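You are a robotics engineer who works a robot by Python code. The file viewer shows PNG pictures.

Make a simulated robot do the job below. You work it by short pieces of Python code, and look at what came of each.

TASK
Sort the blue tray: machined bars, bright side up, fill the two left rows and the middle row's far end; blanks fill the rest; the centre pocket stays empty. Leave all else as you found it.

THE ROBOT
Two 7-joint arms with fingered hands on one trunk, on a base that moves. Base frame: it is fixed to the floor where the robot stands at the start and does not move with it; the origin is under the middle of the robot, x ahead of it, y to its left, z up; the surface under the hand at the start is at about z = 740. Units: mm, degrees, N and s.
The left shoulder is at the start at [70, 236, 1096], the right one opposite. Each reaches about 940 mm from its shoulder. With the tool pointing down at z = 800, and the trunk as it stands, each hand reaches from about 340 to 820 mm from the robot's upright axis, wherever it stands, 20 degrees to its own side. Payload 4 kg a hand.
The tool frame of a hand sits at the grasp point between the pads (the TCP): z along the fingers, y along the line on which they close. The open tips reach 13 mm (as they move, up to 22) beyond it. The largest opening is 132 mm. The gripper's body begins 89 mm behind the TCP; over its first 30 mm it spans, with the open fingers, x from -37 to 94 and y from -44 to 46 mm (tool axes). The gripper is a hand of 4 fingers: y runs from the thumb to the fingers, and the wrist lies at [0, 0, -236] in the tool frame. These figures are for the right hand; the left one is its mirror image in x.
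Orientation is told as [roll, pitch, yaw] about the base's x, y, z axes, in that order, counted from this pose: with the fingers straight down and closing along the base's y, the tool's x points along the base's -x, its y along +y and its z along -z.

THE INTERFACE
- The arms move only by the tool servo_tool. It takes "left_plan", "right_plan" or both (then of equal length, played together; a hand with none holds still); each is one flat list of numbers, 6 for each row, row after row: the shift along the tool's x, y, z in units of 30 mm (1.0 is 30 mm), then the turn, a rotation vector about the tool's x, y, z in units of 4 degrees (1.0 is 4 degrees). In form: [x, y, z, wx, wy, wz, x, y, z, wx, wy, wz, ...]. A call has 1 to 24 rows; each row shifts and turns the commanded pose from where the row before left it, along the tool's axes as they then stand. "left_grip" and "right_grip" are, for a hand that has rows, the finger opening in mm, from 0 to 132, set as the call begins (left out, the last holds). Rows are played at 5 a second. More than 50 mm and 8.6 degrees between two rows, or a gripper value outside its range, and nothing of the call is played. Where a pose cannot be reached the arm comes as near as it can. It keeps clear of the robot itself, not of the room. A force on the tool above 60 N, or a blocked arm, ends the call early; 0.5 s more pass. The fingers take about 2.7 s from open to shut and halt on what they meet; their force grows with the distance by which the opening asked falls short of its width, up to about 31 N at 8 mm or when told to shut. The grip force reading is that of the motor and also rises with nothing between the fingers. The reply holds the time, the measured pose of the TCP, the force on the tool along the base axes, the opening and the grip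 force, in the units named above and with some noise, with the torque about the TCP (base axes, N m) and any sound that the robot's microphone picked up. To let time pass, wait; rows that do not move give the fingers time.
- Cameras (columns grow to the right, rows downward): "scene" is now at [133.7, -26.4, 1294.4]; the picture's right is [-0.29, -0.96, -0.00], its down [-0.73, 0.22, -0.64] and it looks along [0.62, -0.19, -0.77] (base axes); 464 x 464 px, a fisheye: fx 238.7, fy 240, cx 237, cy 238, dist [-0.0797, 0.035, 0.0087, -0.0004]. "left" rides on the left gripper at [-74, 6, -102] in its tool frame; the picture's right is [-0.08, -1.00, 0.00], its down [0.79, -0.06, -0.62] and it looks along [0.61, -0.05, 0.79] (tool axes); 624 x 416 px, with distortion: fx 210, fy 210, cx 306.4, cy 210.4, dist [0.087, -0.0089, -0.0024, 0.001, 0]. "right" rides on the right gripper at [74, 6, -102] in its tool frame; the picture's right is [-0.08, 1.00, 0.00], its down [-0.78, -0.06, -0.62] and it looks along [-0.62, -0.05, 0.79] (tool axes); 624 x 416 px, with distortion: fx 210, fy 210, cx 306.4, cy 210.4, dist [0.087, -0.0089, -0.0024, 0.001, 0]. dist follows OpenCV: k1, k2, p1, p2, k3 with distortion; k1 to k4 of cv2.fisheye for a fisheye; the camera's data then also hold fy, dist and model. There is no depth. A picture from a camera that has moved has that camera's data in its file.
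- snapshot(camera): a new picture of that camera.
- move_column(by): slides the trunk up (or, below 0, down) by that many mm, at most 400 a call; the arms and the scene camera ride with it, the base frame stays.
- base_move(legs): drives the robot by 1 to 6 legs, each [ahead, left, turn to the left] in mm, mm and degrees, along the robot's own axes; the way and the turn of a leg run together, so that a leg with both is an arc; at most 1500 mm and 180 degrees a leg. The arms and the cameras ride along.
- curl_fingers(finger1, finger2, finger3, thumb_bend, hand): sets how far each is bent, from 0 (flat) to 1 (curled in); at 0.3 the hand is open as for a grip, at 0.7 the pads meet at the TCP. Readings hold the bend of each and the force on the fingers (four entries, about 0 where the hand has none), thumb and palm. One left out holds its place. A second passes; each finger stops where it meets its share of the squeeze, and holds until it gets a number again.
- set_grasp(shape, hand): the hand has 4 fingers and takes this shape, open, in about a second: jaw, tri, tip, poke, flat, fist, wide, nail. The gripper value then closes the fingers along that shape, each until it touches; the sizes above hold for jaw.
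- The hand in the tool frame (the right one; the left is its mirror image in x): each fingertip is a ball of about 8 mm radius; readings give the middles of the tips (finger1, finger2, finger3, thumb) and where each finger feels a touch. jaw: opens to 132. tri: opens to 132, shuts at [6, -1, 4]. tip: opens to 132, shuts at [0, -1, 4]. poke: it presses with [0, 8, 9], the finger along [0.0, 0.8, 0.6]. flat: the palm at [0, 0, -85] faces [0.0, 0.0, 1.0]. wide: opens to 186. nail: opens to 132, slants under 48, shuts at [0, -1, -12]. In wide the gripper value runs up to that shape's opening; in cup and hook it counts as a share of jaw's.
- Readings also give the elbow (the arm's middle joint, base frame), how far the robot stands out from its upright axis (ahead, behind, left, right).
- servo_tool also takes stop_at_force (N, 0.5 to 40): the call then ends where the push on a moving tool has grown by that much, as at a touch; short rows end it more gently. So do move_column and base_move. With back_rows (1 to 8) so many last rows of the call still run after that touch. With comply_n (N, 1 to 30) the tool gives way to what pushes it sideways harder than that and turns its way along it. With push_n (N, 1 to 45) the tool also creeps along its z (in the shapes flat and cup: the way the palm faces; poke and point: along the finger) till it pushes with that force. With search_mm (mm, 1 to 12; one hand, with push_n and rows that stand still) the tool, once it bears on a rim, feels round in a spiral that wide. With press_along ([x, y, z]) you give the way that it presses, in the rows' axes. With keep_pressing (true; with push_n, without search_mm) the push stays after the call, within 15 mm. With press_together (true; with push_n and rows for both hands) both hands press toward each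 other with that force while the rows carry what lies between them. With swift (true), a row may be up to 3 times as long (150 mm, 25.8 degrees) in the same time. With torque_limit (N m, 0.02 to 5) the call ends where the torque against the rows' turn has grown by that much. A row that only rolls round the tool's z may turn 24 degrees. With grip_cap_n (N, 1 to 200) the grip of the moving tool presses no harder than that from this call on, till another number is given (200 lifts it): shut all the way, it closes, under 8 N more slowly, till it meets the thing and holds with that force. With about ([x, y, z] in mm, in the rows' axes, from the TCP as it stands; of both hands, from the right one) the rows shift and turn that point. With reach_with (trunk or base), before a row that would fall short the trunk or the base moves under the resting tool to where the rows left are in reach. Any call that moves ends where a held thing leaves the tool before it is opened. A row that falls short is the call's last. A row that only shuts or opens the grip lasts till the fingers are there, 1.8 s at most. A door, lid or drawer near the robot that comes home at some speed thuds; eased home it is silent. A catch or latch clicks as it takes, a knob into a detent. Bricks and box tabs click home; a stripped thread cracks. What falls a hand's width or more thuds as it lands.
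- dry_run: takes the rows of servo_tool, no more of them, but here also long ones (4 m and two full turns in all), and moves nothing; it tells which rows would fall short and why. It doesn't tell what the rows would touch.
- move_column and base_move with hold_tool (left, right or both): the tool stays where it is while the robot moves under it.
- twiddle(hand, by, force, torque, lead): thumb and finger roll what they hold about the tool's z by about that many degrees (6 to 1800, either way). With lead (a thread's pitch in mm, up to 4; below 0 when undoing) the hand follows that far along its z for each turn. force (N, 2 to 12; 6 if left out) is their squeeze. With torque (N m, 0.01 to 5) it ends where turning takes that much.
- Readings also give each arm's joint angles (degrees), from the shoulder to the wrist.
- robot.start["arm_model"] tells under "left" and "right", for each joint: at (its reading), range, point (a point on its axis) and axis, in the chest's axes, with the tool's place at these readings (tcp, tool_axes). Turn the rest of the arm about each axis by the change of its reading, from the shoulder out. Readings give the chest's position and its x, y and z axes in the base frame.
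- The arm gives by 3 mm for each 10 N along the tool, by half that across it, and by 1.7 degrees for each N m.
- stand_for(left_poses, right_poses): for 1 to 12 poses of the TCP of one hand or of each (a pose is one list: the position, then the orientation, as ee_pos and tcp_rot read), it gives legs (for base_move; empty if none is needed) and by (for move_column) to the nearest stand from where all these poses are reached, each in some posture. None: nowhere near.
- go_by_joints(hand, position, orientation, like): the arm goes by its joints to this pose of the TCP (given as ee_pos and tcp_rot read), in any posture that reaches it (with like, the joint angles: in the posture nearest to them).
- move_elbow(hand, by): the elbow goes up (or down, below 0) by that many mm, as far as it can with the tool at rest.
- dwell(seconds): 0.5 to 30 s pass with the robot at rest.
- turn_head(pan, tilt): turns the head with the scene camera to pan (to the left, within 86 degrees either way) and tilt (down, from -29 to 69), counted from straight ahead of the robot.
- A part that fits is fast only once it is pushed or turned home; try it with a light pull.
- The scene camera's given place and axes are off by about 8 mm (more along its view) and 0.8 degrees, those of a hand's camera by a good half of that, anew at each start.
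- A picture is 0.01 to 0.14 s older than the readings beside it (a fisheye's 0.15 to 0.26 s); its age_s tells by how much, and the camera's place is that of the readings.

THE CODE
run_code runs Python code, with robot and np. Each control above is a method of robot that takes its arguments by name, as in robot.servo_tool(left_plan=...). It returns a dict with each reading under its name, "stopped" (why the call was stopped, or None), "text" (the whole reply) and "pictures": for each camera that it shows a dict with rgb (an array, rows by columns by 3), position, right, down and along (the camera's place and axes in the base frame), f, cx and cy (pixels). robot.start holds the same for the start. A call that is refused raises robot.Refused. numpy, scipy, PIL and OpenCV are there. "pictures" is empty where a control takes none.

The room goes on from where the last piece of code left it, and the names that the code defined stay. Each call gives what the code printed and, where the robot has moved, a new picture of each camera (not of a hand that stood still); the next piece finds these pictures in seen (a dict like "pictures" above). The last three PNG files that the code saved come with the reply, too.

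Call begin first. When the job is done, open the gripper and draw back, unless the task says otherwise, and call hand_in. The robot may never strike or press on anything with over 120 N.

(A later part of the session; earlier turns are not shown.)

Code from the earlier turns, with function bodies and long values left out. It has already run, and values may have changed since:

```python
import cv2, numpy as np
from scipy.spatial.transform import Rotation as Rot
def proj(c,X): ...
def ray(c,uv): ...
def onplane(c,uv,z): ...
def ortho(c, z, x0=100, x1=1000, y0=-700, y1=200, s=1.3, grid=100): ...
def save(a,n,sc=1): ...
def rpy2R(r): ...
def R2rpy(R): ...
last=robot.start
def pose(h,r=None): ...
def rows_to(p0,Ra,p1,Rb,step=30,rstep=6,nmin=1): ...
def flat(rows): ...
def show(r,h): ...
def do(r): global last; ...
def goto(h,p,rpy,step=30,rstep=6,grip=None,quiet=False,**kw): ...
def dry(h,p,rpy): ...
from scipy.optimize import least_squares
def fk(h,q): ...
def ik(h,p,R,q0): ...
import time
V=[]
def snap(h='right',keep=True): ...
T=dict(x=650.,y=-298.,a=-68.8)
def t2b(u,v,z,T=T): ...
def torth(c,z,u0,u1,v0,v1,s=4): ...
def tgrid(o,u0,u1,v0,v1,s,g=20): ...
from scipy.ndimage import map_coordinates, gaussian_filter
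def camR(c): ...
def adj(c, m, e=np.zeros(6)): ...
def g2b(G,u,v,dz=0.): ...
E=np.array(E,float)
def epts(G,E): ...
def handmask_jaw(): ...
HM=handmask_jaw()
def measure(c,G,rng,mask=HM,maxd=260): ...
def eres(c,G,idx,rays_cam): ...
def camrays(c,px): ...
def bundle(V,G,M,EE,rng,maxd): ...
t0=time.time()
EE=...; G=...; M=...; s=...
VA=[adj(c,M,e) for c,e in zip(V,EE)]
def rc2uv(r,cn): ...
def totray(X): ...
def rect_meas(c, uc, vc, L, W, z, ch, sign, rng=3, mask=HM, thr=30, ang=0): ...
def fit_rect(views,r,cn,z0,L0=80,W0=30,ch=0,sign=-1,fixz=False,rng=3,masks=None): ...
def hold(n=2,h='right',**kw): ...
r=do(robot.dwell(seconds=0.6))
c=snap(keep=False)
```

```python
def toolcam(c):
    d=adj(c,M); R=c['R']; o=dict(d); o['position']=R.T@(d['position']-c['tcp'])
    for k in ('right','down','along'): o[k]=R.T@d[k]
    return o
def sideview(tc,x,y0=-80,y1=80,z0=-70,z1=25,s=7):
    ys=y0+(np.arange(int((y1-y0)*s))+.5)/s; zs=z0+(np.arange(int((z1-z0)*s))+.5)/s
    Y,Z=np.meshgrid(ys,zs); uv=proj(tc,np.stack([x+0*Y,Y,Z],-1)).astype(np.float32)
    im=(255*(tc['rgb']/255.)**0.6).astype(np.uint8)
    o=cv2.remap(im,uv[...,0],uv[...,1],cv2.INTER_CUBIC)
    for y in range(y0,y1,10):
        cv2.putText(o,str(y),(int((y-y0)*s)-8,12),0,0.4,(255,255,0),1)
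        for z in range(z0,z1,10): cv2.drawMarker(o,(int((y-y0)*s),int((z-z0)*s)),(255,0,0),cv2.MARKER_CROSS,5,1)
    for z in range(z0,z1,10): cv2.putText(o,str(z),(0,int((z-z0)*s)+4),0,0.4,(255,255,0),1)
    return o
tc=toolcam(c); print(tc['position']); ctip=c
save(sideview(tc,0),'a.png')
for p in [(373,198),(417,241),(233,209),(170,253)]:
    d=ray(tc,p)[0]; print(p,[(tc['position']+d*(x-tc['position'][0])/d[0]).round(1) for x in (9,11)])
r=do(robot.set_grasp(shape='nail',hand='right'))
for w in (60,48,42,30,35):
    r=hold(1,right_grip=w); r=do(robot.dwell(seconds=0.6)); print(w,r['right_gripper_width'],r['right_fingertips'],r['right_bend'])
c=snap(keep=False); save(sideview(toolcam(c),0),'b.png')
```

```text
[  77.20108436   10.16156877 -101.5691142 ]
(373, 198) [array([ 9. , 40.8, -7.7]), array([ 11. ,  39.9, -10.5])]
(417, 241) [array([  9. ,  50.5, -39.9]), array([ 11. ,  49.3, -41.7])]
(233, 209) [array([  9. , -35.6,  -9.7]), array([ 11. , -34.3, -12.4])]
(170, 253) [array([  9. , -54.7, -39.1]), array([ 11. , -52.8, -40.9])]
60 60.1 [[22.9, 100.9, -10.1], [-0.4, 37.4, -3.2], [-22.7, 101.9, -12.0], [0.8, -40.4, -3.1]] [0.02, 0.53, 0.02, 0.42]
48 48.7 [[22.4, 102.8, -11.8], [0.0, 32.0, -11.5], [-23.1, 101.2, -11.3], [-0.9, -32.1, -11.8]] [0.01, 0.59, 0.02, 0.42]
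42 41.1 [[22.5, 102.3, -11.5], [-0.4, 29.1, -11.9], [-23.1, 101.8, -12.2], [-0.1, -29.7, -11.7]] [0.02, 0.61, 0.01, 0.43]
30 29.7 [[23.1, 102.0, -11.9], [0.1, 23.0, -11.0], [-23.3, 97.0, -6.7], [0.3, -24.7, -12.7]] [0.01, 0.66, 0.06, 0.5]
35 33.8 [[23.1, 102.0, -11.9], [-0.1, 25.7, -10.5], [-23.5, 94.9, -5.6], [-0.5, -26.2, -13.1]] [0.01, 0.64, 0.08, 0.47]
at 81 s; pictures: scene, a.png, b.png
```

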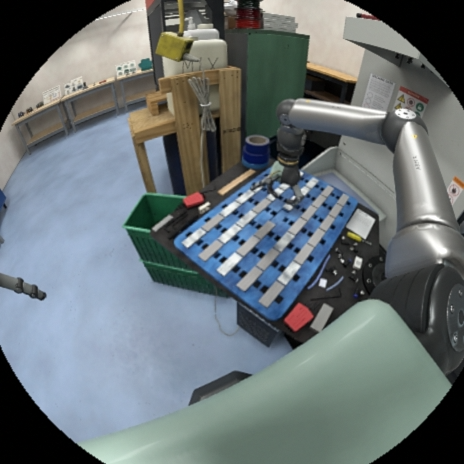

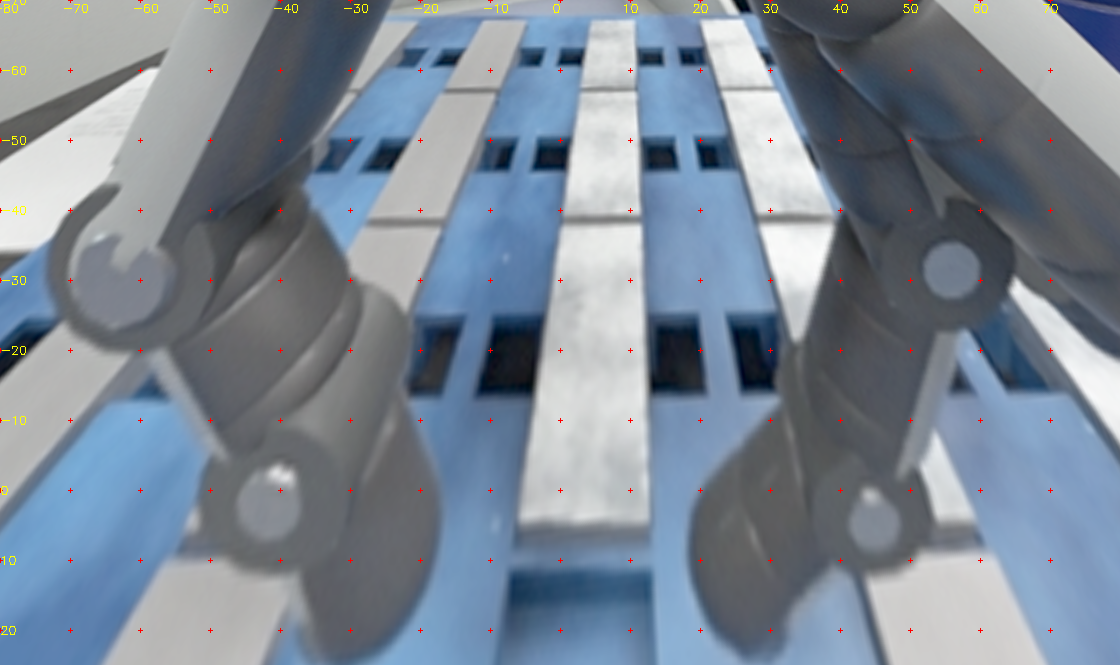

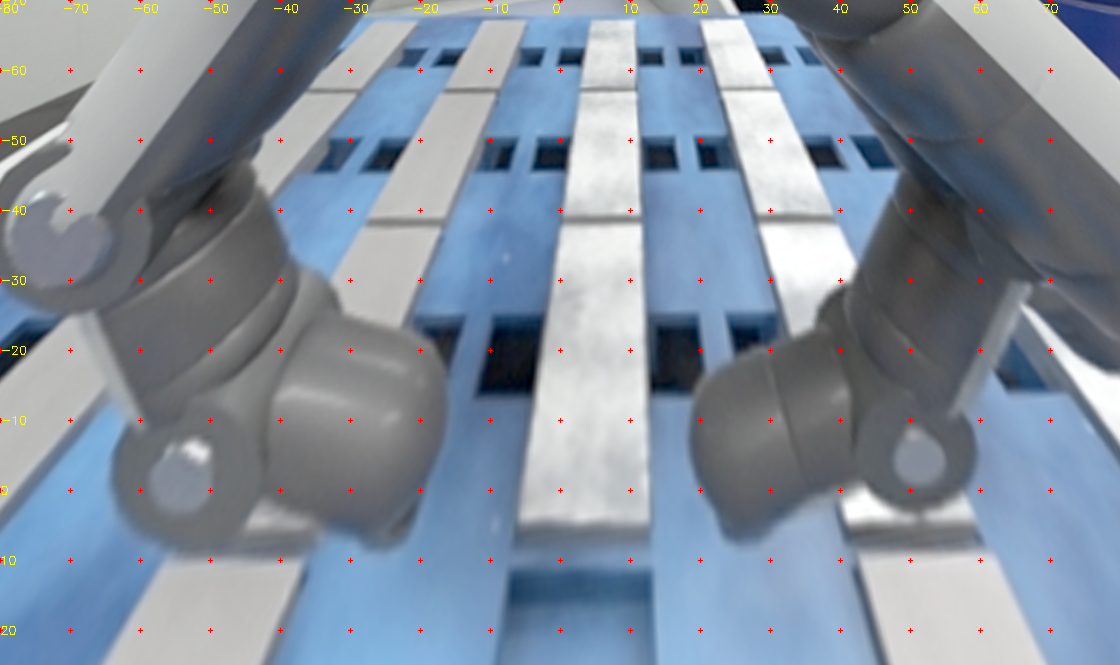

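```python
r=do(robot.set_grasp(shape='tip',hand='right')); hold(1,right_grip=34); do(robot.dwell(seconds=0.6))
HT=np.zeros((416,624),np.uint8)
cv2.fillPoly(HT,[np.array([(110,416),(136,245),(205,200),(245,180),(285,185),(285,225),(228,290),(240,350),(368,350),(380,260),(320,210),(322,176),(400,185),(440,210),(470,190),(495,138),(570,138),(570,240),(520,416)])],1)
def locate(c,mask=HT,rng=3,verbose=False):
    e=np.zeros(6)
    for rg in (rng,1.5):
        idx,px=measure(adj(c,M,e),G,rg,mask=mask,maxd=270); rc=camrays(c,px)
        def f(e):
            r=eres(adj(c,M,e),G,idx,rc); r=np.sign(r)*np.sqrt(2*np.log1p((r/0.3)**2/2))*0.7
            return np.r_[r,e/[1.5,1.5,1.5,.2,.2,.2]]
        e=least_squares(f,e).x
    md=np.median(np.abs(eres(adj(c,M,e),G,idx,rc)))
    c['e']=e; c['ptrue']=c['tcp']+e[:3]; c['Rtrue']=Rot.from_rotvec(e[3:],degrees=True).as_matrix()@c['R']; c['mask']=mask
    rp=R2rpy(Rot.from_euler('z',-G[2],degrees=True).as_matrix()@c['Rtrue'])
    if verbose: print('loc n',len(idx),'med',round(md,2),'e',e.round(2),'tray',totray(c['ptrue']).round(2),rp.round(2))
    return totray(c['ptrue']),rp
def rel(du=0,dv=0,dz=0,drpy=(0,0,0),n=None,step=20,extra=0,quiet=True,**kw):
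    # relative move of the commanded pose, in tray axes
    p0,Ra=pose('right'); Rz=Rot.from_euler('z',G[2],degrees=True).as_matrix()
    Rb=Rz@Rot.from_euler('xyz',drpy,degrees=True).as_matrix()@Rz.T@Ra
    rows=rows_to(p0,Ra,p0+Rz@np.array([du,dv,dz],float),Rb,step,6,n or 1)+[[0]*6]*extra
    r=do(robot.servo_tool(right_plan=flat(rows),**kw))
    if not quiet: show(r,'right')
    return r
def Ft(r=None):
    r=r or last; Rz=Rot.from_euler('z',G[2],degrees=True).as_matrix()
    return (Rz.T@np.array(r['right_contact_force'])).round(1)
def settle(t=0.5): return do(robot.dwell(seconds=t))
goto('right',t2b(26,0,782),[0,0,G[2]],step=15); settle()
c=snap(keep=False); locate(c,verbose=True)
for i in range(14):
    r=rel(dz=-4 if i<1 else -1,n=2 if i<1 else 1,stop_at_force=3); settle(); c=snap(keep=False); p,rp=locate(c)
    print(r['stopped'],last['right_ee_pos'][2],p.round(2),Ft(),last['right_finger forces'])
    if Ft()[2]>3: break
save(c['rgb'],'a.png',2)
rel(dz=15,step=10)
```

```text
t 86.1 stop None | right [653.9, -319.8, 782.9] [0.0, 0.1, -70.6] F [-0.4, -0.8, -0.8] w 34.6 gf 0.0
loc n 146 med 0.12 e [-0.23 -0.11  0.12  0.02  0.03  0.02] tray [ 27.59  -2.23 782.72] [-0.02  0.13 -0.31]
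None 778.6 [ 25.7   -2.07 778.57] [-0.5  0.6  0. ] [0.0, 0.0, 0.0, 0.0, 0.0, 0.0]
None 776.9 [ 27.49  -1.44 778.21] [-0.7 -0.1 -0.1] [0.0, 0.0, 0.0, 0.1, 0.1, 0.0]
None 776.6 [ 27.2   -1.84 777.7 ] [-0.2 -0.7  0. ] [0.0, 0.1, 0.0, 0.0, 0.0, 0.0]
None 774.9 [ 26.46  -0.66 774.73] [-0.3  1.  -0.2] [0.0, 0.0, 0.0, 0.1, 0.0, 0.0]
None 773.1 [ 25.33  -0.95 773.81] [0.  0.4 0.7] [0.0, 0.0, 0.1, 0.0, 0.9, 0.0]
None 772.9 [ 25.27  -1.01 773.57] [ 0.7 -1.1  2.1] [0.1, 0.0, 0.1, 0.0, 2.7, 0.0]
None 772.8 [ 25.21  -1.34 773.5 ] [-0.3 -1.3  5.1] [0.0, 0.6, 0.1, 0.0, 3.9, 0.1]
at 95 s; pictures: scene, right, a.png
```

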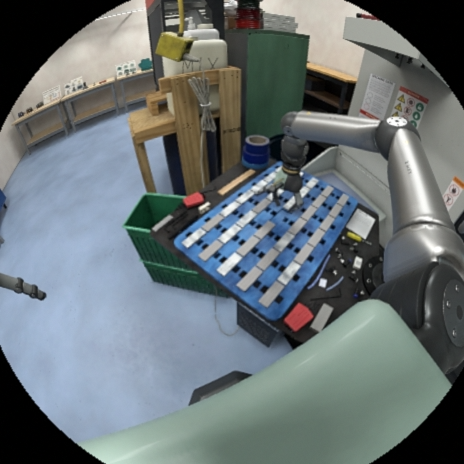

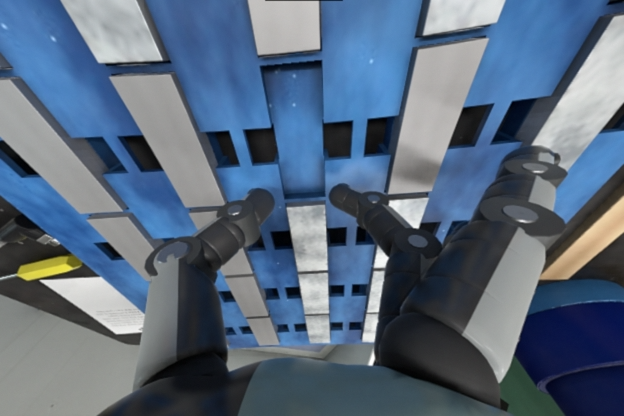

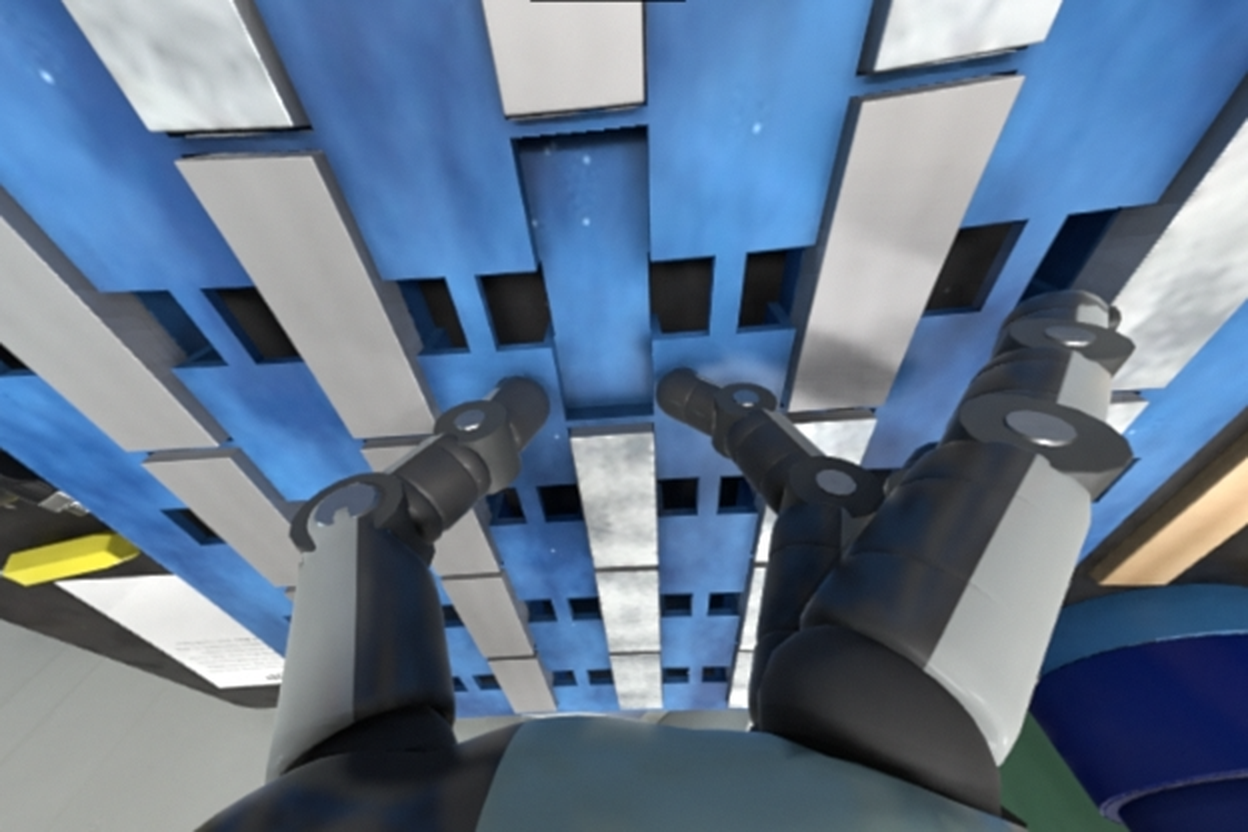

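```python
def align(u,v,z,tol=0.5,tries=5,yaw=0,roll=0,pitch=0,verbose=True,mask=HT,tolz=1.2):
    for i in range(tries):
        settle(); c=snap(keep=False); p,rp=locate(c,mask=mask)
        d=np.array([u,v,z])-p; dr=np.array([roll,pitch,yaw])-rp
        if (np.abs(d[:2]).max()<tol and abs(d[2])<tolz and np.abs(dr).max()<0.5) or i==tries-1: break
        g=1.0 if np.abs(d).max()>2.5 else 0.7
        rel(*(d*g),drpy=dr*0.7,step=10)
    if verbose: print('aligned',i,p.round(2),rp.round(2))
    return c,p,rp
rel(du=-26,dv=1.5)
c,p,rp=align(0,0,779)
for i in range(16):
    r=rel(dz=-5 if i<1 else -1.2,n=2 if i<1 else 1,stop_at_force=4); settle(); c=snap(keep=False); p,rp=locate(c)
    print(r['stopped'],last['right_ee_pos'][2],p.round(2),Ft(),last['right_finger forces'],last['right_gripper_width'])
    if Ft()[2]>4: break
save(c['rgb'],'a.png',2)
```

```text
aligned 4 [  1.71  -2.34 782.76] [-0.04  0.33  0.24]
None 777.7 [  1.09  -0.2  778.02] [ 1.  -0.1  0. ] [0.0, 0.0, 0.0, 0.0, 0.0, 0.0] 35.0
None 775.4 [ -1.22  -0.59 775.57] [0.1 0.3 0.9] [0.0, 0.0, 0.1, 0.0, 0.0, 0.1] 35.0
None 775.9 [  1.39  -0.5  777.18] [ 0.2  0.3 -0.1] [0.0, 0.0, 0.0, 0.1, 0.1, 0.0] 35.0
None 773.6 [  1.2   -2.88 774.34] [1.  0.8 0.6] [0.0, 0.0, 0.1, 0.0, 0.1, 0.0] 35.0
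None 773.0 [  0.3    0.26 773.58] [ 0.5  0.5 -0.6] [0.0, 0.0, 0.0, 0.0, 0.0, 0.1] 35.0
None 772.0 [  1.09  -1.52 773.02] [-0.1  0.  -0.3] [0.1, 0.0, 0.1, 0.0, 0.0, 0.1] 35.0
None 770.2 [  0.19  -1.77 770.84] [-1.1 -0.4  0.7] [0.1, 0.0, 0.1, 0.0, 0.1, 0.1] 35.0
None 769.3 [  0.72  -0.83 770.42] [-0.2  0.9  0.7] [0.0, 0.0, 0.0, 0.0, 0.9, 0.1] 35.0
None 769.2 [ -0.4   -1.32 770.14] [-0.3  1.2  1.3] [0.1, 0.0, 0.0, 0.1, 1.9, 0.0] 32.7
None 768.9 [ -1.16  -1.71 769.14] [0.1 2.8 1.4] [0.1, 1.2, 0.0, 0.0, 3.1, 0.0] 33.7
None 768.8 [ -1.25  -1.34 769.16] [1.2 3.7 4. ] [0.0, 2.1, 0.0, 0.1, 5.1, 0.0] 33.5
None 767.1 [  0.48  -0.45 768.27] [1.8 2.6 4.7] [0.0, 2.4, 0.0, 0.0, 6.3, 0.0] 34.5
at 113 s; pictures: scene, right, a.png
```

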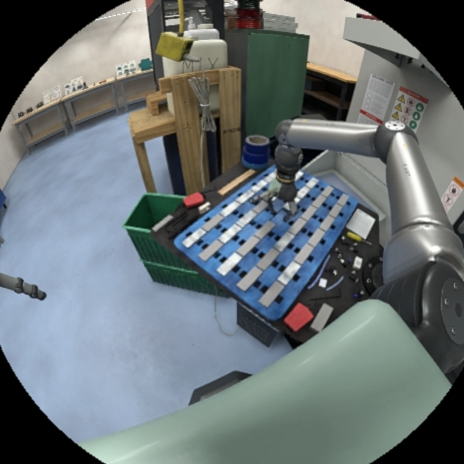

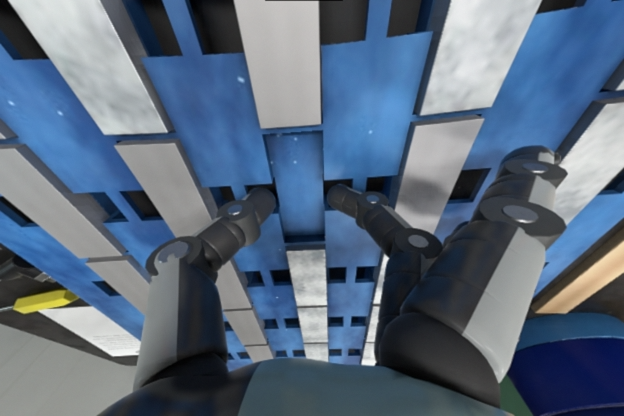

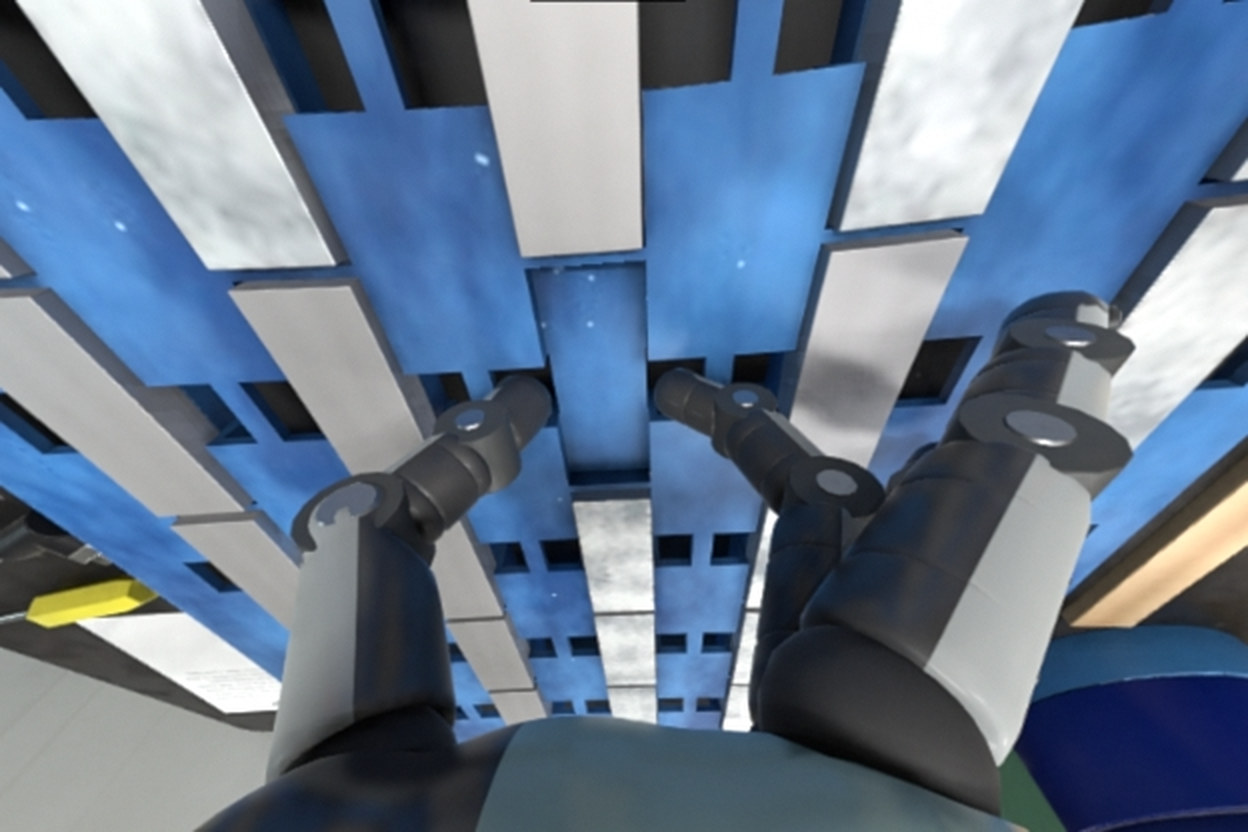

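```python
def rep(tag=''):
    settle(); c=snap(keep=False); p,rp=locate(c,mask=HT)
    print(tag,last['stopped'],totray(last['right_ee_pos']).round(1),p.round(2),rp.round(2),Ft(),last['right_finger forces'],last['right_gripper_width']); return c,p,rp
hold(2,right_grip=30); rep('w30')
for i in range(4):
    if Ft()[2]>5: break
    rel(dz=-1,dv=0.4,stop_at_force=5); rep()
rel(dz=20,step=10); rep('up')
for i in range(4): hold(2); rep('zero')
for i in range(4): rel(du=0.1*(-1)**i); rep('0.1')
for i in range(6): rel(dz=4*(-1)**i,n=2); rep('4z')
```

```text
w30 None [  0.4  -0.5 764.7] [  0.62  -0.76 764.66] [0.07 0.32 0.3 ] [-0.2  0.6  1.5] [0.1, 1.0, 0.0, 0.0, 1.6, 0.0] 29.5
 None [  0.4  -0.2 764.6] [  0.62  -0.48 764.58] [0.18 0.33 0.21] [ 0.8 -0.1  3.4] [0.0, 3.4, 0.0, 0.0, 2.5, 0.0] 28.6
 None [  0.6  -0.4 764.8] [  1.26  -0.1  765.28] [0.18 0.17 0.21] [ 0.3 -1.4  5.1] [0.0, 5.9, 0.0, 0.0, 3.1, 0.1] 29.3
up None [  1.1   0.5 782.3] [  0.75   1.26 783.87] [-0.07  0.23  0.19] [-0.3  0.2  0. ] [0.0, 0.1, 0.0, 0.0, 0.0, 0.1] 29.0
zero None [  1.2   0.6 782.2] [  0.79   1.29 783.81] [-0.06  0.22  0.19] [-0.3 -0.1  0.2] [0.0, 0.1, 0.1, 0.0, 0.0, 0.1] 29.0
zero None [  1.1   0.5 782.2] [  0.77   1.22 783.78] [-0.08  0.21  0.19] [-0.4  0.1  0.3] [0.1, 0.1, 0.1, 0.0, 0.0, 0.0] 29.0
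zero None [  1.1   0.5 782.2] [  0.76   1.21 783.79] [-0.07  0.21  0.18] [-0.7 -1.  -0.3] [0.1, 0.0, 0.0, 0.0, 0.0, 0.1] 29.0
zero None [  1.1   0.5 782.2] [  0.75   1.21 783.78] [-0.07  0.21  0.18] [-0.1 -0.1 -0.5] [0.0, 0.0, 0.0, 0.0, 0.0, 0.0] 29.0
0.1 None [  1.1   0.5 782.2] [  0.76   1.21 783.76] [-0.08  0.2   0.18] [ 0.2  0.2 -0.1] [0.0, 0.0, 0.0, 0.0, 0.0, 0.0] 29.0
0.1 None [  1.1   0.5 782.2] [  0.76   1.22 783.77] [-0.08  0.23  0.18] [-0.6  0.2  0.1] [0.0, 0.0, 0.0, 0.0, 0.1, 0.0] 29.0
0.1 None [  1.1   0.5 782.2] [  0.77   1.2  783.78] [-0.07  0.23  0.18] [-0.3 -0.8 -0.3] [0.0, 0.0, 0.0, 0.0, 0.0, 0.0] 29.0
0.1 None [  1.1   0.5 782.2] [  0.76   1.22 783.78] [-0.08  0.22  0.18] [-0.1  0.   0.4] [0.0, 0.0, 0.1, 0.1, 0.0, 0.0] 29.0
4z None [  0.5  -0.2 785.1] [ -0.28  -0.05 785.66] [-0.07  0.25  0.33] [ 1.   0.1 -1.1] [0.0, 0.0, 0.1, 0.1, 0.1, 0.1] 29.0
4z None [  0.3  -0.5 782.8] [ -0.4   -1.27 784.68] [-0.12  0.24  0.13] [-0.4 -0.5  0.2] [0.1, 0.0, 0.0, 0.0, 0.0, 0.1] 29.0
4z None [ -0.7  -0.7 786.3] [ -2.13  -1.23 786.64] [-0.02  0.25  0.19] [-0.2  0.6  0. ] [0.0, 0.1, 0.1, 0.0, 0.0, 0.0] 29.0
4z None [  0.3   0.3 781.4] [  0.93  -1.28 781.1 ] [-0.18  0.14  0.28] [-0.5 -0.2  0.4] [0.0, 0.1, 0.0, 0.0, 0.0, 0.0] 29.0
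4z None [ -0.9  -0.3 786.3] [ -0.44  -0.14 787.3 ] [-0.1   0.18  0.19] [ 0.  -0.5  0. ] [0.0, 0.1, 0.1, 0.0, 0.0, 0.1] 29.0
4z None [ -0.4  -0.1 782.3] [ -0.62   0.25 782.42] [-0.18  0.25  0.32] [ 0.2  0.9 -0.9] [0.1, 0.0, 0.0, 0.0, 0.1, 0.0] 29.0
at 133 s; pictures: scene, right
```

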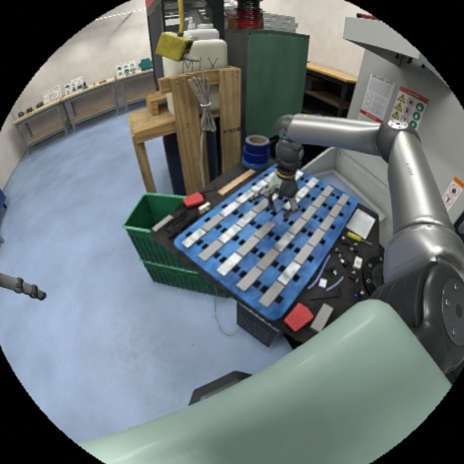

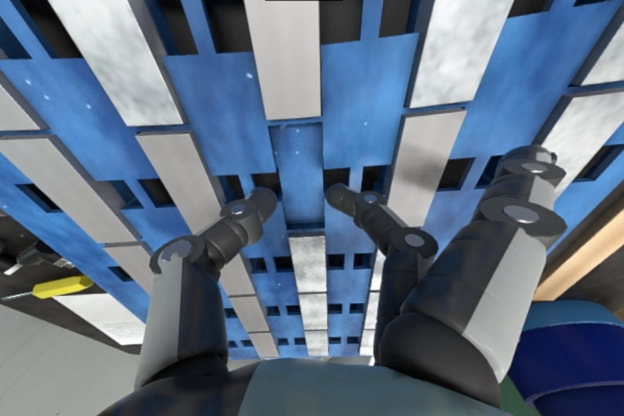

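```python
D=np.array([c['R'].T@(c['position']-c['tcp']) for c in V[3:]]); print(D.round(2),D.mean(0),D.std(0))
Rm=Rot.from_matrix([c['R'].T@camR(c) for c in V[3:]]); Rmean=Rm.mean(); print((Rmean.inv()*Rm).as_rotvec(degrees=True).round(2))
```

```text
[[  72.22    6.73 -101.05]
 [  74.77    5.78 -102.17]
 [  73.89    7.1  -101.18]
 [  74.78    5.85 -102.67]
 [  73.62    7.81 -100.29]
 [  72.58    7.66 -101.96]
 [  74.55    6.51 -101.03]
 [  74.95    6.69 -101.43]
 [  73.97    6.4  -101.91]
 [  74.29    5.82 -100.79]] [  73.96073809    6.63536164 -101.44791771] [0.8839282  0.68966024 0.68427215]
[[-0.1   0.07 -0.1 ]
 [ 0.1   0.1  -0.06]
 [-0.05 -0.17 -0.01]
 [-0.04 -0.04  0.08]
 [ 0.06 -0.08  0.06]
 [-0.09 -0.03 -0.01]
 [-0.08  0.09 -0.11]
 [-0.01 -0.06  0.01]
 [ 0.16  0.12  0.09]
 [ 0.05  0.01  0.06]]
at 133 s; pictures: none, as the robot has not moved
```

```python
RCT=Rmean.as_matrix()@Rot.from_rotvec(M[3:],degrees=True).as_matrix()
PCT=np.array([74,6,-102.])+Rmean.as_matrix()@M[:3]
print(PCT)
RZ=Rot.from_euler('z',G[2],degrees=True).as_matrix()
def locate(c,mask=HT,rng=3,verbose=False):
    e=np.zeros(6)
    for rg in (rng,1.5):
        idx,px=measure(adj(c,M,e),G,rg,mask=mask,maxd=270); rc=camrays(c,px)
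        def f(e):
            r=eres(adj(c,M,e),G,idx,rc); r=np.sign(r)*np.sqrt(2*np.log1p((r/0.3)**2/2))*0.7
            return np.r_[r,e/[1.5,1.5,1.5,.15,.15,.15]]
        e=least_squares(f,e).x
    d=adj(c,M,e); md=np.median(np.abs(eres(d,G,idx,rc)))
    c['e']=e; c['Rtrue']=camR(d)@RCT.T; c['ptrue']=d['position']-c['Rtrue']@PCT; c['mask']=mask; d['mask']=mask; c['adj']=d; c['n']=len(idx); c['md']=md
    rp=R2rpy(RZ.T@c['Rtrue'])
    if verbose or len(idx)<40 or md>0.25: print('loc n',len(idx),'med',round(md,2),'e',e.round(2),'tray',totray(c['ptrue']).round(2),rp.round(2))
    return totray(c['ptrue']),rp
rep()
for i in range(4): rel(dz=4*(-1)**i,n=2); rep('4z')
for i in range(4): rel(du=1*(-1)**i); rep('1u')
for i in range(4): rel(dv=0.5); rep('.5v')
```

```text
[  77.0269992    10.11096297 -101.80989021]
 None [ -0.4  -0.1 782.3] [ -0.62  -0.1  781.73] [-0.13  0.21  0.22] [-0.8  0.5 -1. ] [0.0, 0.0, 0.0, 0.0, 0.1, 0.0] 29.0
4z None [  0.1  -1.6 786.2] [ -0.76   0.15 785.41] [-0.14  0.18  0.22] [-0.4  0.1 -0.6] [0.0, 0.0, 0.0, 0.0, 0.1, 0.1] 29.0
4z None [  1.   -1.2 782.6] [ -0.35  -0.19 781.7 ] [-0.14  0.19  0.22] [-0.8 -0.5  0. ] [0.0, 0.0, 0.0, 0.1, 0.0, 0.0] 29.0
4z None [ -1.    0.3 785.6] [ -0.55   0.14 785.35] [-0.14  0.2   0.22] [ 0.6 -0.  -0.2] [0.0, 0.0, 0.0, 0.0, 0.0, 0.0] 29.0
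4z None [  1.   -1.3 781.8] [ -0.51   0.3  781.73] [-0.14  0.2   0.23] [-0.1  0.3  0.3] [0.1, 0.0, 0.1, 0.1, 0.0, 0.0] 29.0
1u None [  0.7  -0.3 782.4] [  0.64  -0.03 781.73] [-0.14  0.23  0.23] [-0.2  1.3  0.3] [0.1, 0.0, 0.0, 0.0, 0.1, 0.0] 29.0
1u None [  0.6  -2.1 781.8] [ -0.16  -0.51 781.73] [-0.14  0.21  0.22] [-0.3  0.2  0.1] [0.0, 0.0, 0.0, 0.0, 0.0, 0.0] 29.0
1u None [  0.4   0.2 782.5] [  0.44   0.27 781.65] [-0.13  0.23  0.24] [ 0.1 -0.1  0.5] [0.0, 0.0, 0.0, 0.0, 0.0, 0.0] 29.0
1u None [ -0.2  -0.9 782.9] [ -0.34  -0.22 781.64] [-0.14  0.2   0.21] [-0.7  0.7 -0.1] [0.0, 0.1, 0.0, 0.0, 0.0, 0.1] 29.0
.5v None [ -0.3  -0.8 782.9] [ -0.41  -0.17 781.64] [-0.15  0.19  0.23] [-0.4  0.1  0.4] [0.0, 0.1, 0.1, 0.0, 0.0, 0.1] 29.0
.5v None [  0.3   1.3 782.3] [  0.05   0.85 781.56] [-0.15  0.23  0.23] [-0.5 -0.   0. ] [0.0, 0.0, 0.0, 0.0, 0.0, 0.0] 29.0
.5v None [  0.4   1.2 780.9] [ -0.71   1.83 781.58] [-0.15  0.23  0.22] [-0.7  0.1  0.1] [0.0, 0.0, 0.0, 0.0, 0.0, 0.0] 29.0
.5v None [  0.6   0.8 780.9] [ -0.38   1.38 781.54] [-0.15  0.21  0.21] [ 0.3 -0.3  0.2] [0.0, 0.0, 0.0, 0.0, 0.0, 0.1] 29.0
at 146 s; pictures: scene
```

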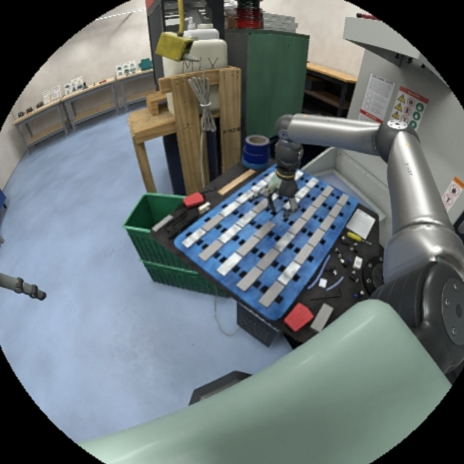

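```python
def here(mask=HT):
    settle(); c=snap(keep=False); p,rp=locate(c,mask=mask); return c,p,rp
def over(r,cn,z=800,dv=0.4,step=25,**kw):
    u,v=rc2uv(r,cn); return goto('right',t2b(u,v+dv,z),[0,0,G[2]],step=step,quiet=True,**kw)
rel(dz=15); hold(1,right_grip=35)
over(2,4,795)
u,v=rc2uv(2,4)
c,p,rp=align(u,v+0.4,780,tol=0.6)
print(last['right_gripper_width'],Ft())
rel(dz=774-p[2],n=2,stop_at_force=3); c,p,rp=rep('774')
save(c['rgb'][100:300,170:450],'a.png',4)
```

```text
aligned 1 [ -0.22  75.67 780.2 ] [-0.05 -0.01  0.25]
32.2 [0.4 0.1 0. ]
774 None [  0.6  75.2 775.2] [  0.18  75.49 774.95] [-0.04  0.04  0.26] [0.7 0.1 0.8] [0.1, 0.0, 0.0, 0.0, 0.1, 0.1] 32.2
at 152 s; pictures: scene, right, a.png
```

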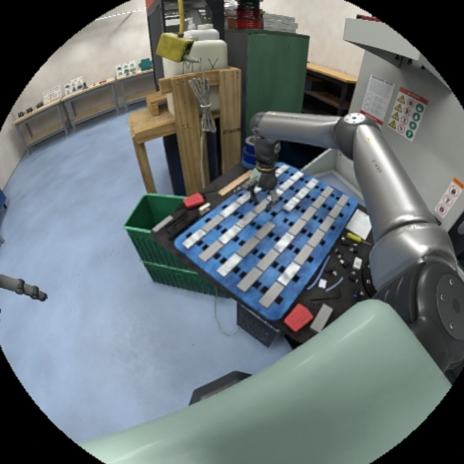

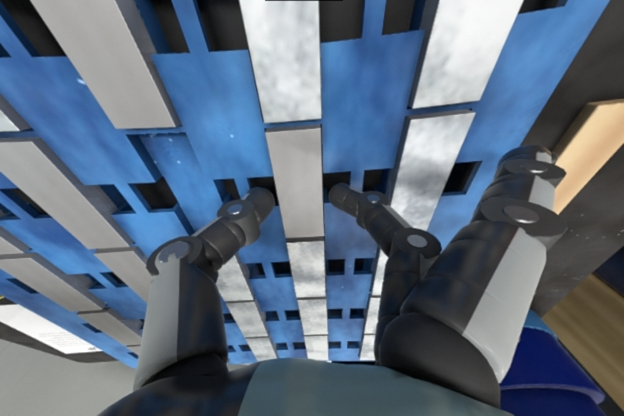

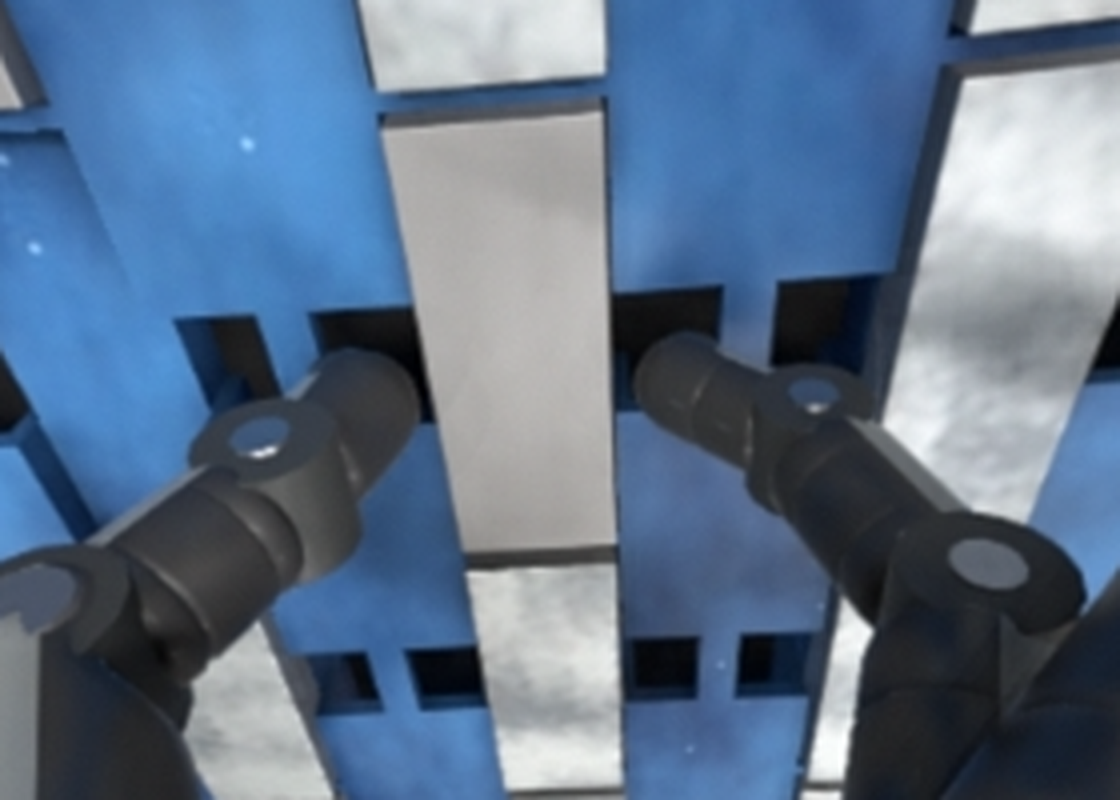

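```python
rel(dv=-0.3,dz=-9,n=6,stop_at_force=7); c,p,rp=rep('down')
hold(4,right_grip=18,grip_cap_n=18); c,p,rp=rep('closed'); print(last['right_gripper_force'],last['right_fingertips'])
save(c['rgb'][100:300,170:450],'a.png',4)
```

```text
down None [  1.1  75.3 768. ] [ -0.6   75.73 766.9 ] [0.08 0.06 0.24] [0.2 0.  3.1] [0.0, 2.9, 0.0, 0.0, 1.9, 0.0] 35.1
closed None [  0.1  75.7 766.5] [ -0.37  76.28 766.67] [0.3  0.05 0.29] [-1.3  0.   0.5] [2.6, 14.9, 2.8, 0.0, 19.3, 0.0] 24.7
18.2 [[23.3, 89.9, -3.3], [0.3, 19.1, 5.6], [-23.6, 90.0, -2.6], [0.3, -21.3, 3.2]]
at 156 s; pictures: scene, right, a.png
```

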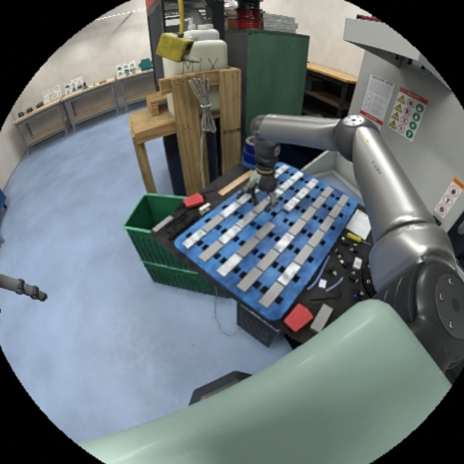

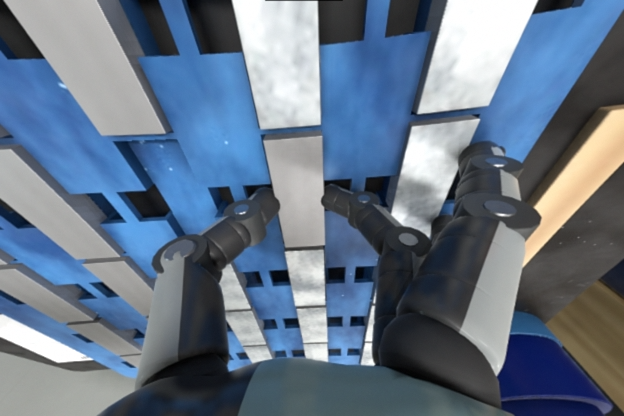

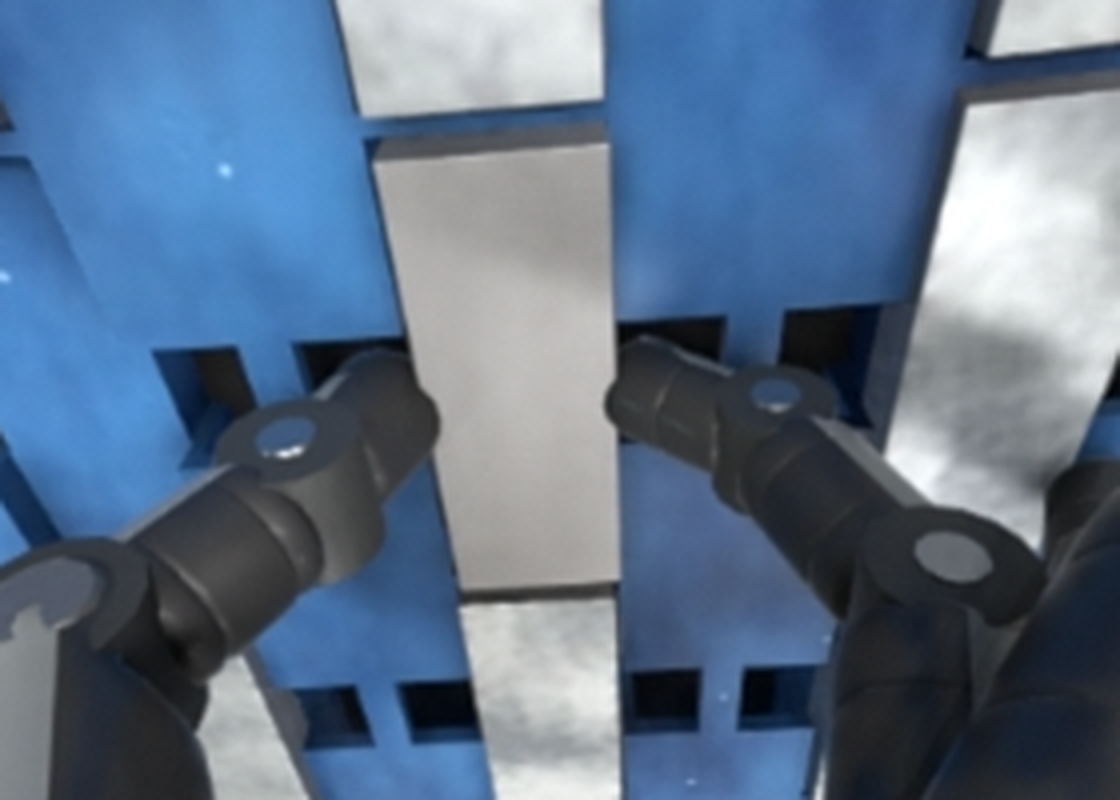

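```python
hold(3,right_grip=29.5); c,p,rp=rep('29.5'); print(last['right_gripper_force'],last['right_fingertips'])
rel(dv=-0.5,dz=-2.2,n=3,stop_at_force=7); c,p,rp=rep('down'); print(last['right_gripper_force'],last['right_fingertips'])
hold(4,right_grip=24,grip_cap_n=12); c,p,rp=rep('closed'); print(last['right_gripper_force'],last['right_fingertips'])
print(last['text'])
```

```text
29.5 None [  0.3  75.7 766.5] [ -0.23  76.3  766.77] [0.21 0.06 0.26] [0.4 2.2 0.5] [1.0, 0.4, 1.2, 0.1, 0.5, 0.1] 30.8
0.0 [[22.6, 91.4, -4.1], [0.4, 21.3, 5.2], [-22.7, 91.2, -3.4], [-0.2, -25.5, 3.1]]
down None [ -0.2  77.3 766.5] [ -0.17  76.32 765.89] [0.57 0.08 0.24] [-0.6  1.3  4.3] [2.2, 0.4, 2.0, 0.0, 0.7, 0.1] 29.6
0.0 [[22.1, 91.1, -3.8], [0.4, 21.3, 5.2], [-22.7, 91.2, -3.4], [0.7, -24.1, 3.3]]
closed None [  0.2  76.8 765.3] [ -0.41  76.75 765.06] [0.42 0.07 0.26] [0.5 2.2 1.5] [2.6, 9.1, 3.2, 0.0, 11.9, 0.0] 27.3
12.3 [[22.6, 90.9, -4.2], [0.5, 19.0, 4.2], [-22.7, 91.2, -3.4], [-0.6, -22.9, 3.5]]
clock: 161.3
left_ee_pos: [509.3, 463.5, 1021.4]
left_tcp_rot: [0.1, 0.0, 0.0]
left_contact_force: [0.2, 0.0, -1.3]
left_mean force: [-0.06, -0.1, -0.37]
left_moment: [-0.03, 0.01, 0.0]
left_gripper_width: 131.6
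left_gripper_force: 0.1
left_shape: jaw
left_bend: [0.3, 0.3, 0.3, 0.3]
left_finger forces: [0.0, 0.0, 0.1, 0.1, 0.1, 0.0]
left_fingertips: [[-23.0, 74.3, 4.5], [-0.1, 73.9, 4.5], [23.3, 73.8, 5.0], [-0.4, -76.3, 4.7]]
left_joint angles: [153.1, 51.5, -132.2, 122.8, -81.4, 35.5, -120.1]
left_elbow: [286.7, 656.0, 1336.2]
right_ee_pos: [718.9, -267.2, 765.3]
right_tcp_rot: [0.3, 0.0, -70.0]
right_contact_force: [2.2, 0.3, 1.5]
right_mean force: [2.38, 0.79, 1.02]
right_moment: [0.05, -0.21, 0.0]
right_gripper_width: 27.3
right_gripper_force: 12.3
right_shape: tip
right_bend: [0.14, 0.64, 0.12, 0.61]
right_finger forces: [2.6, 9.1, 3.2, 0.0, 11.9, 0.0]
right_fingertips: [[22.6, 90.9, -4.2], [0.5, 19.0, 4.2], [-22.7, 91.2, -3.4], [-0.6, -22.9, 3.5]]
right_touch: [[22.6, 87.3, 1.2], [-0.4, 13.7, 3.9], [-22.5, 86.0, 0.1], [0.4, -16.5, 2.5]]
right_joint angles: [98.9, 41.1, -123.6, 61.2, -67.8, 18.9, 91.9]
right_elbow: [436.0, -284.1, 1165.2]
trunk travel left (down, up): [-615.0, 325.0]
robot x, y, heading: [89.1, 163.8, 0.1]
stands out: [736.0, 288.0, 574.0, 524.0]
chest position: [94.7, 161.7, 1138.5]
chest axes: [[1.0, -0.0002, -0.0037], [0.0002, 1.0, 0.0], [0.0037, 0.0, 1.0]]
head pan, tilt: [-30.1, 49.9]
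at 161 s; pictures: scene
```

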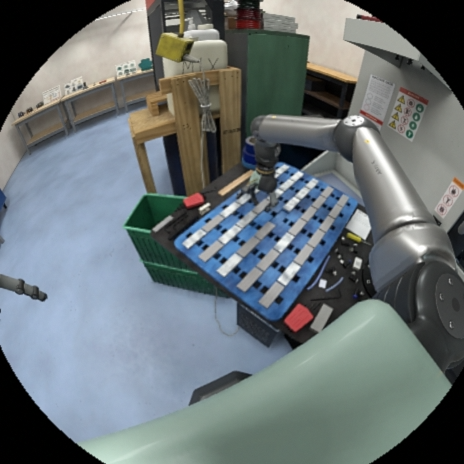

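```python
r=do(robot.curl_fingers(finger1=0,finger3=0,hand='right')); c,p,rp=rep('curl'); print(last['right_gripper_force'],last['right_fingertips'],last['right_bend'],last['right_shape'],last.get('right_touch'))
save(c['rgb'],'a.png',2)
```

```text
curl None [  1.4  74.8 764.8] [ -0.16  75.12 764.19] [-0.09  0.07  0.23] [ 0.   0.9 -0.5] [0.1, 10.3, 0.1, 0.0, 10.6, 0.0] 113.9
10.4 [[23.8, 102.6, -12.7], [0.5, 19.0, 4.2], [-23.6, 100.1, -10.0], [-0.6, -22.9, 3.5]] [0.01, 0.64, 0.03, 0.61] fingers [None, [-0.5, 13.6, 4.2], None, [1.4, -16.4, 3.2]]
at 163 s; pictures: scene, right, a.png
```

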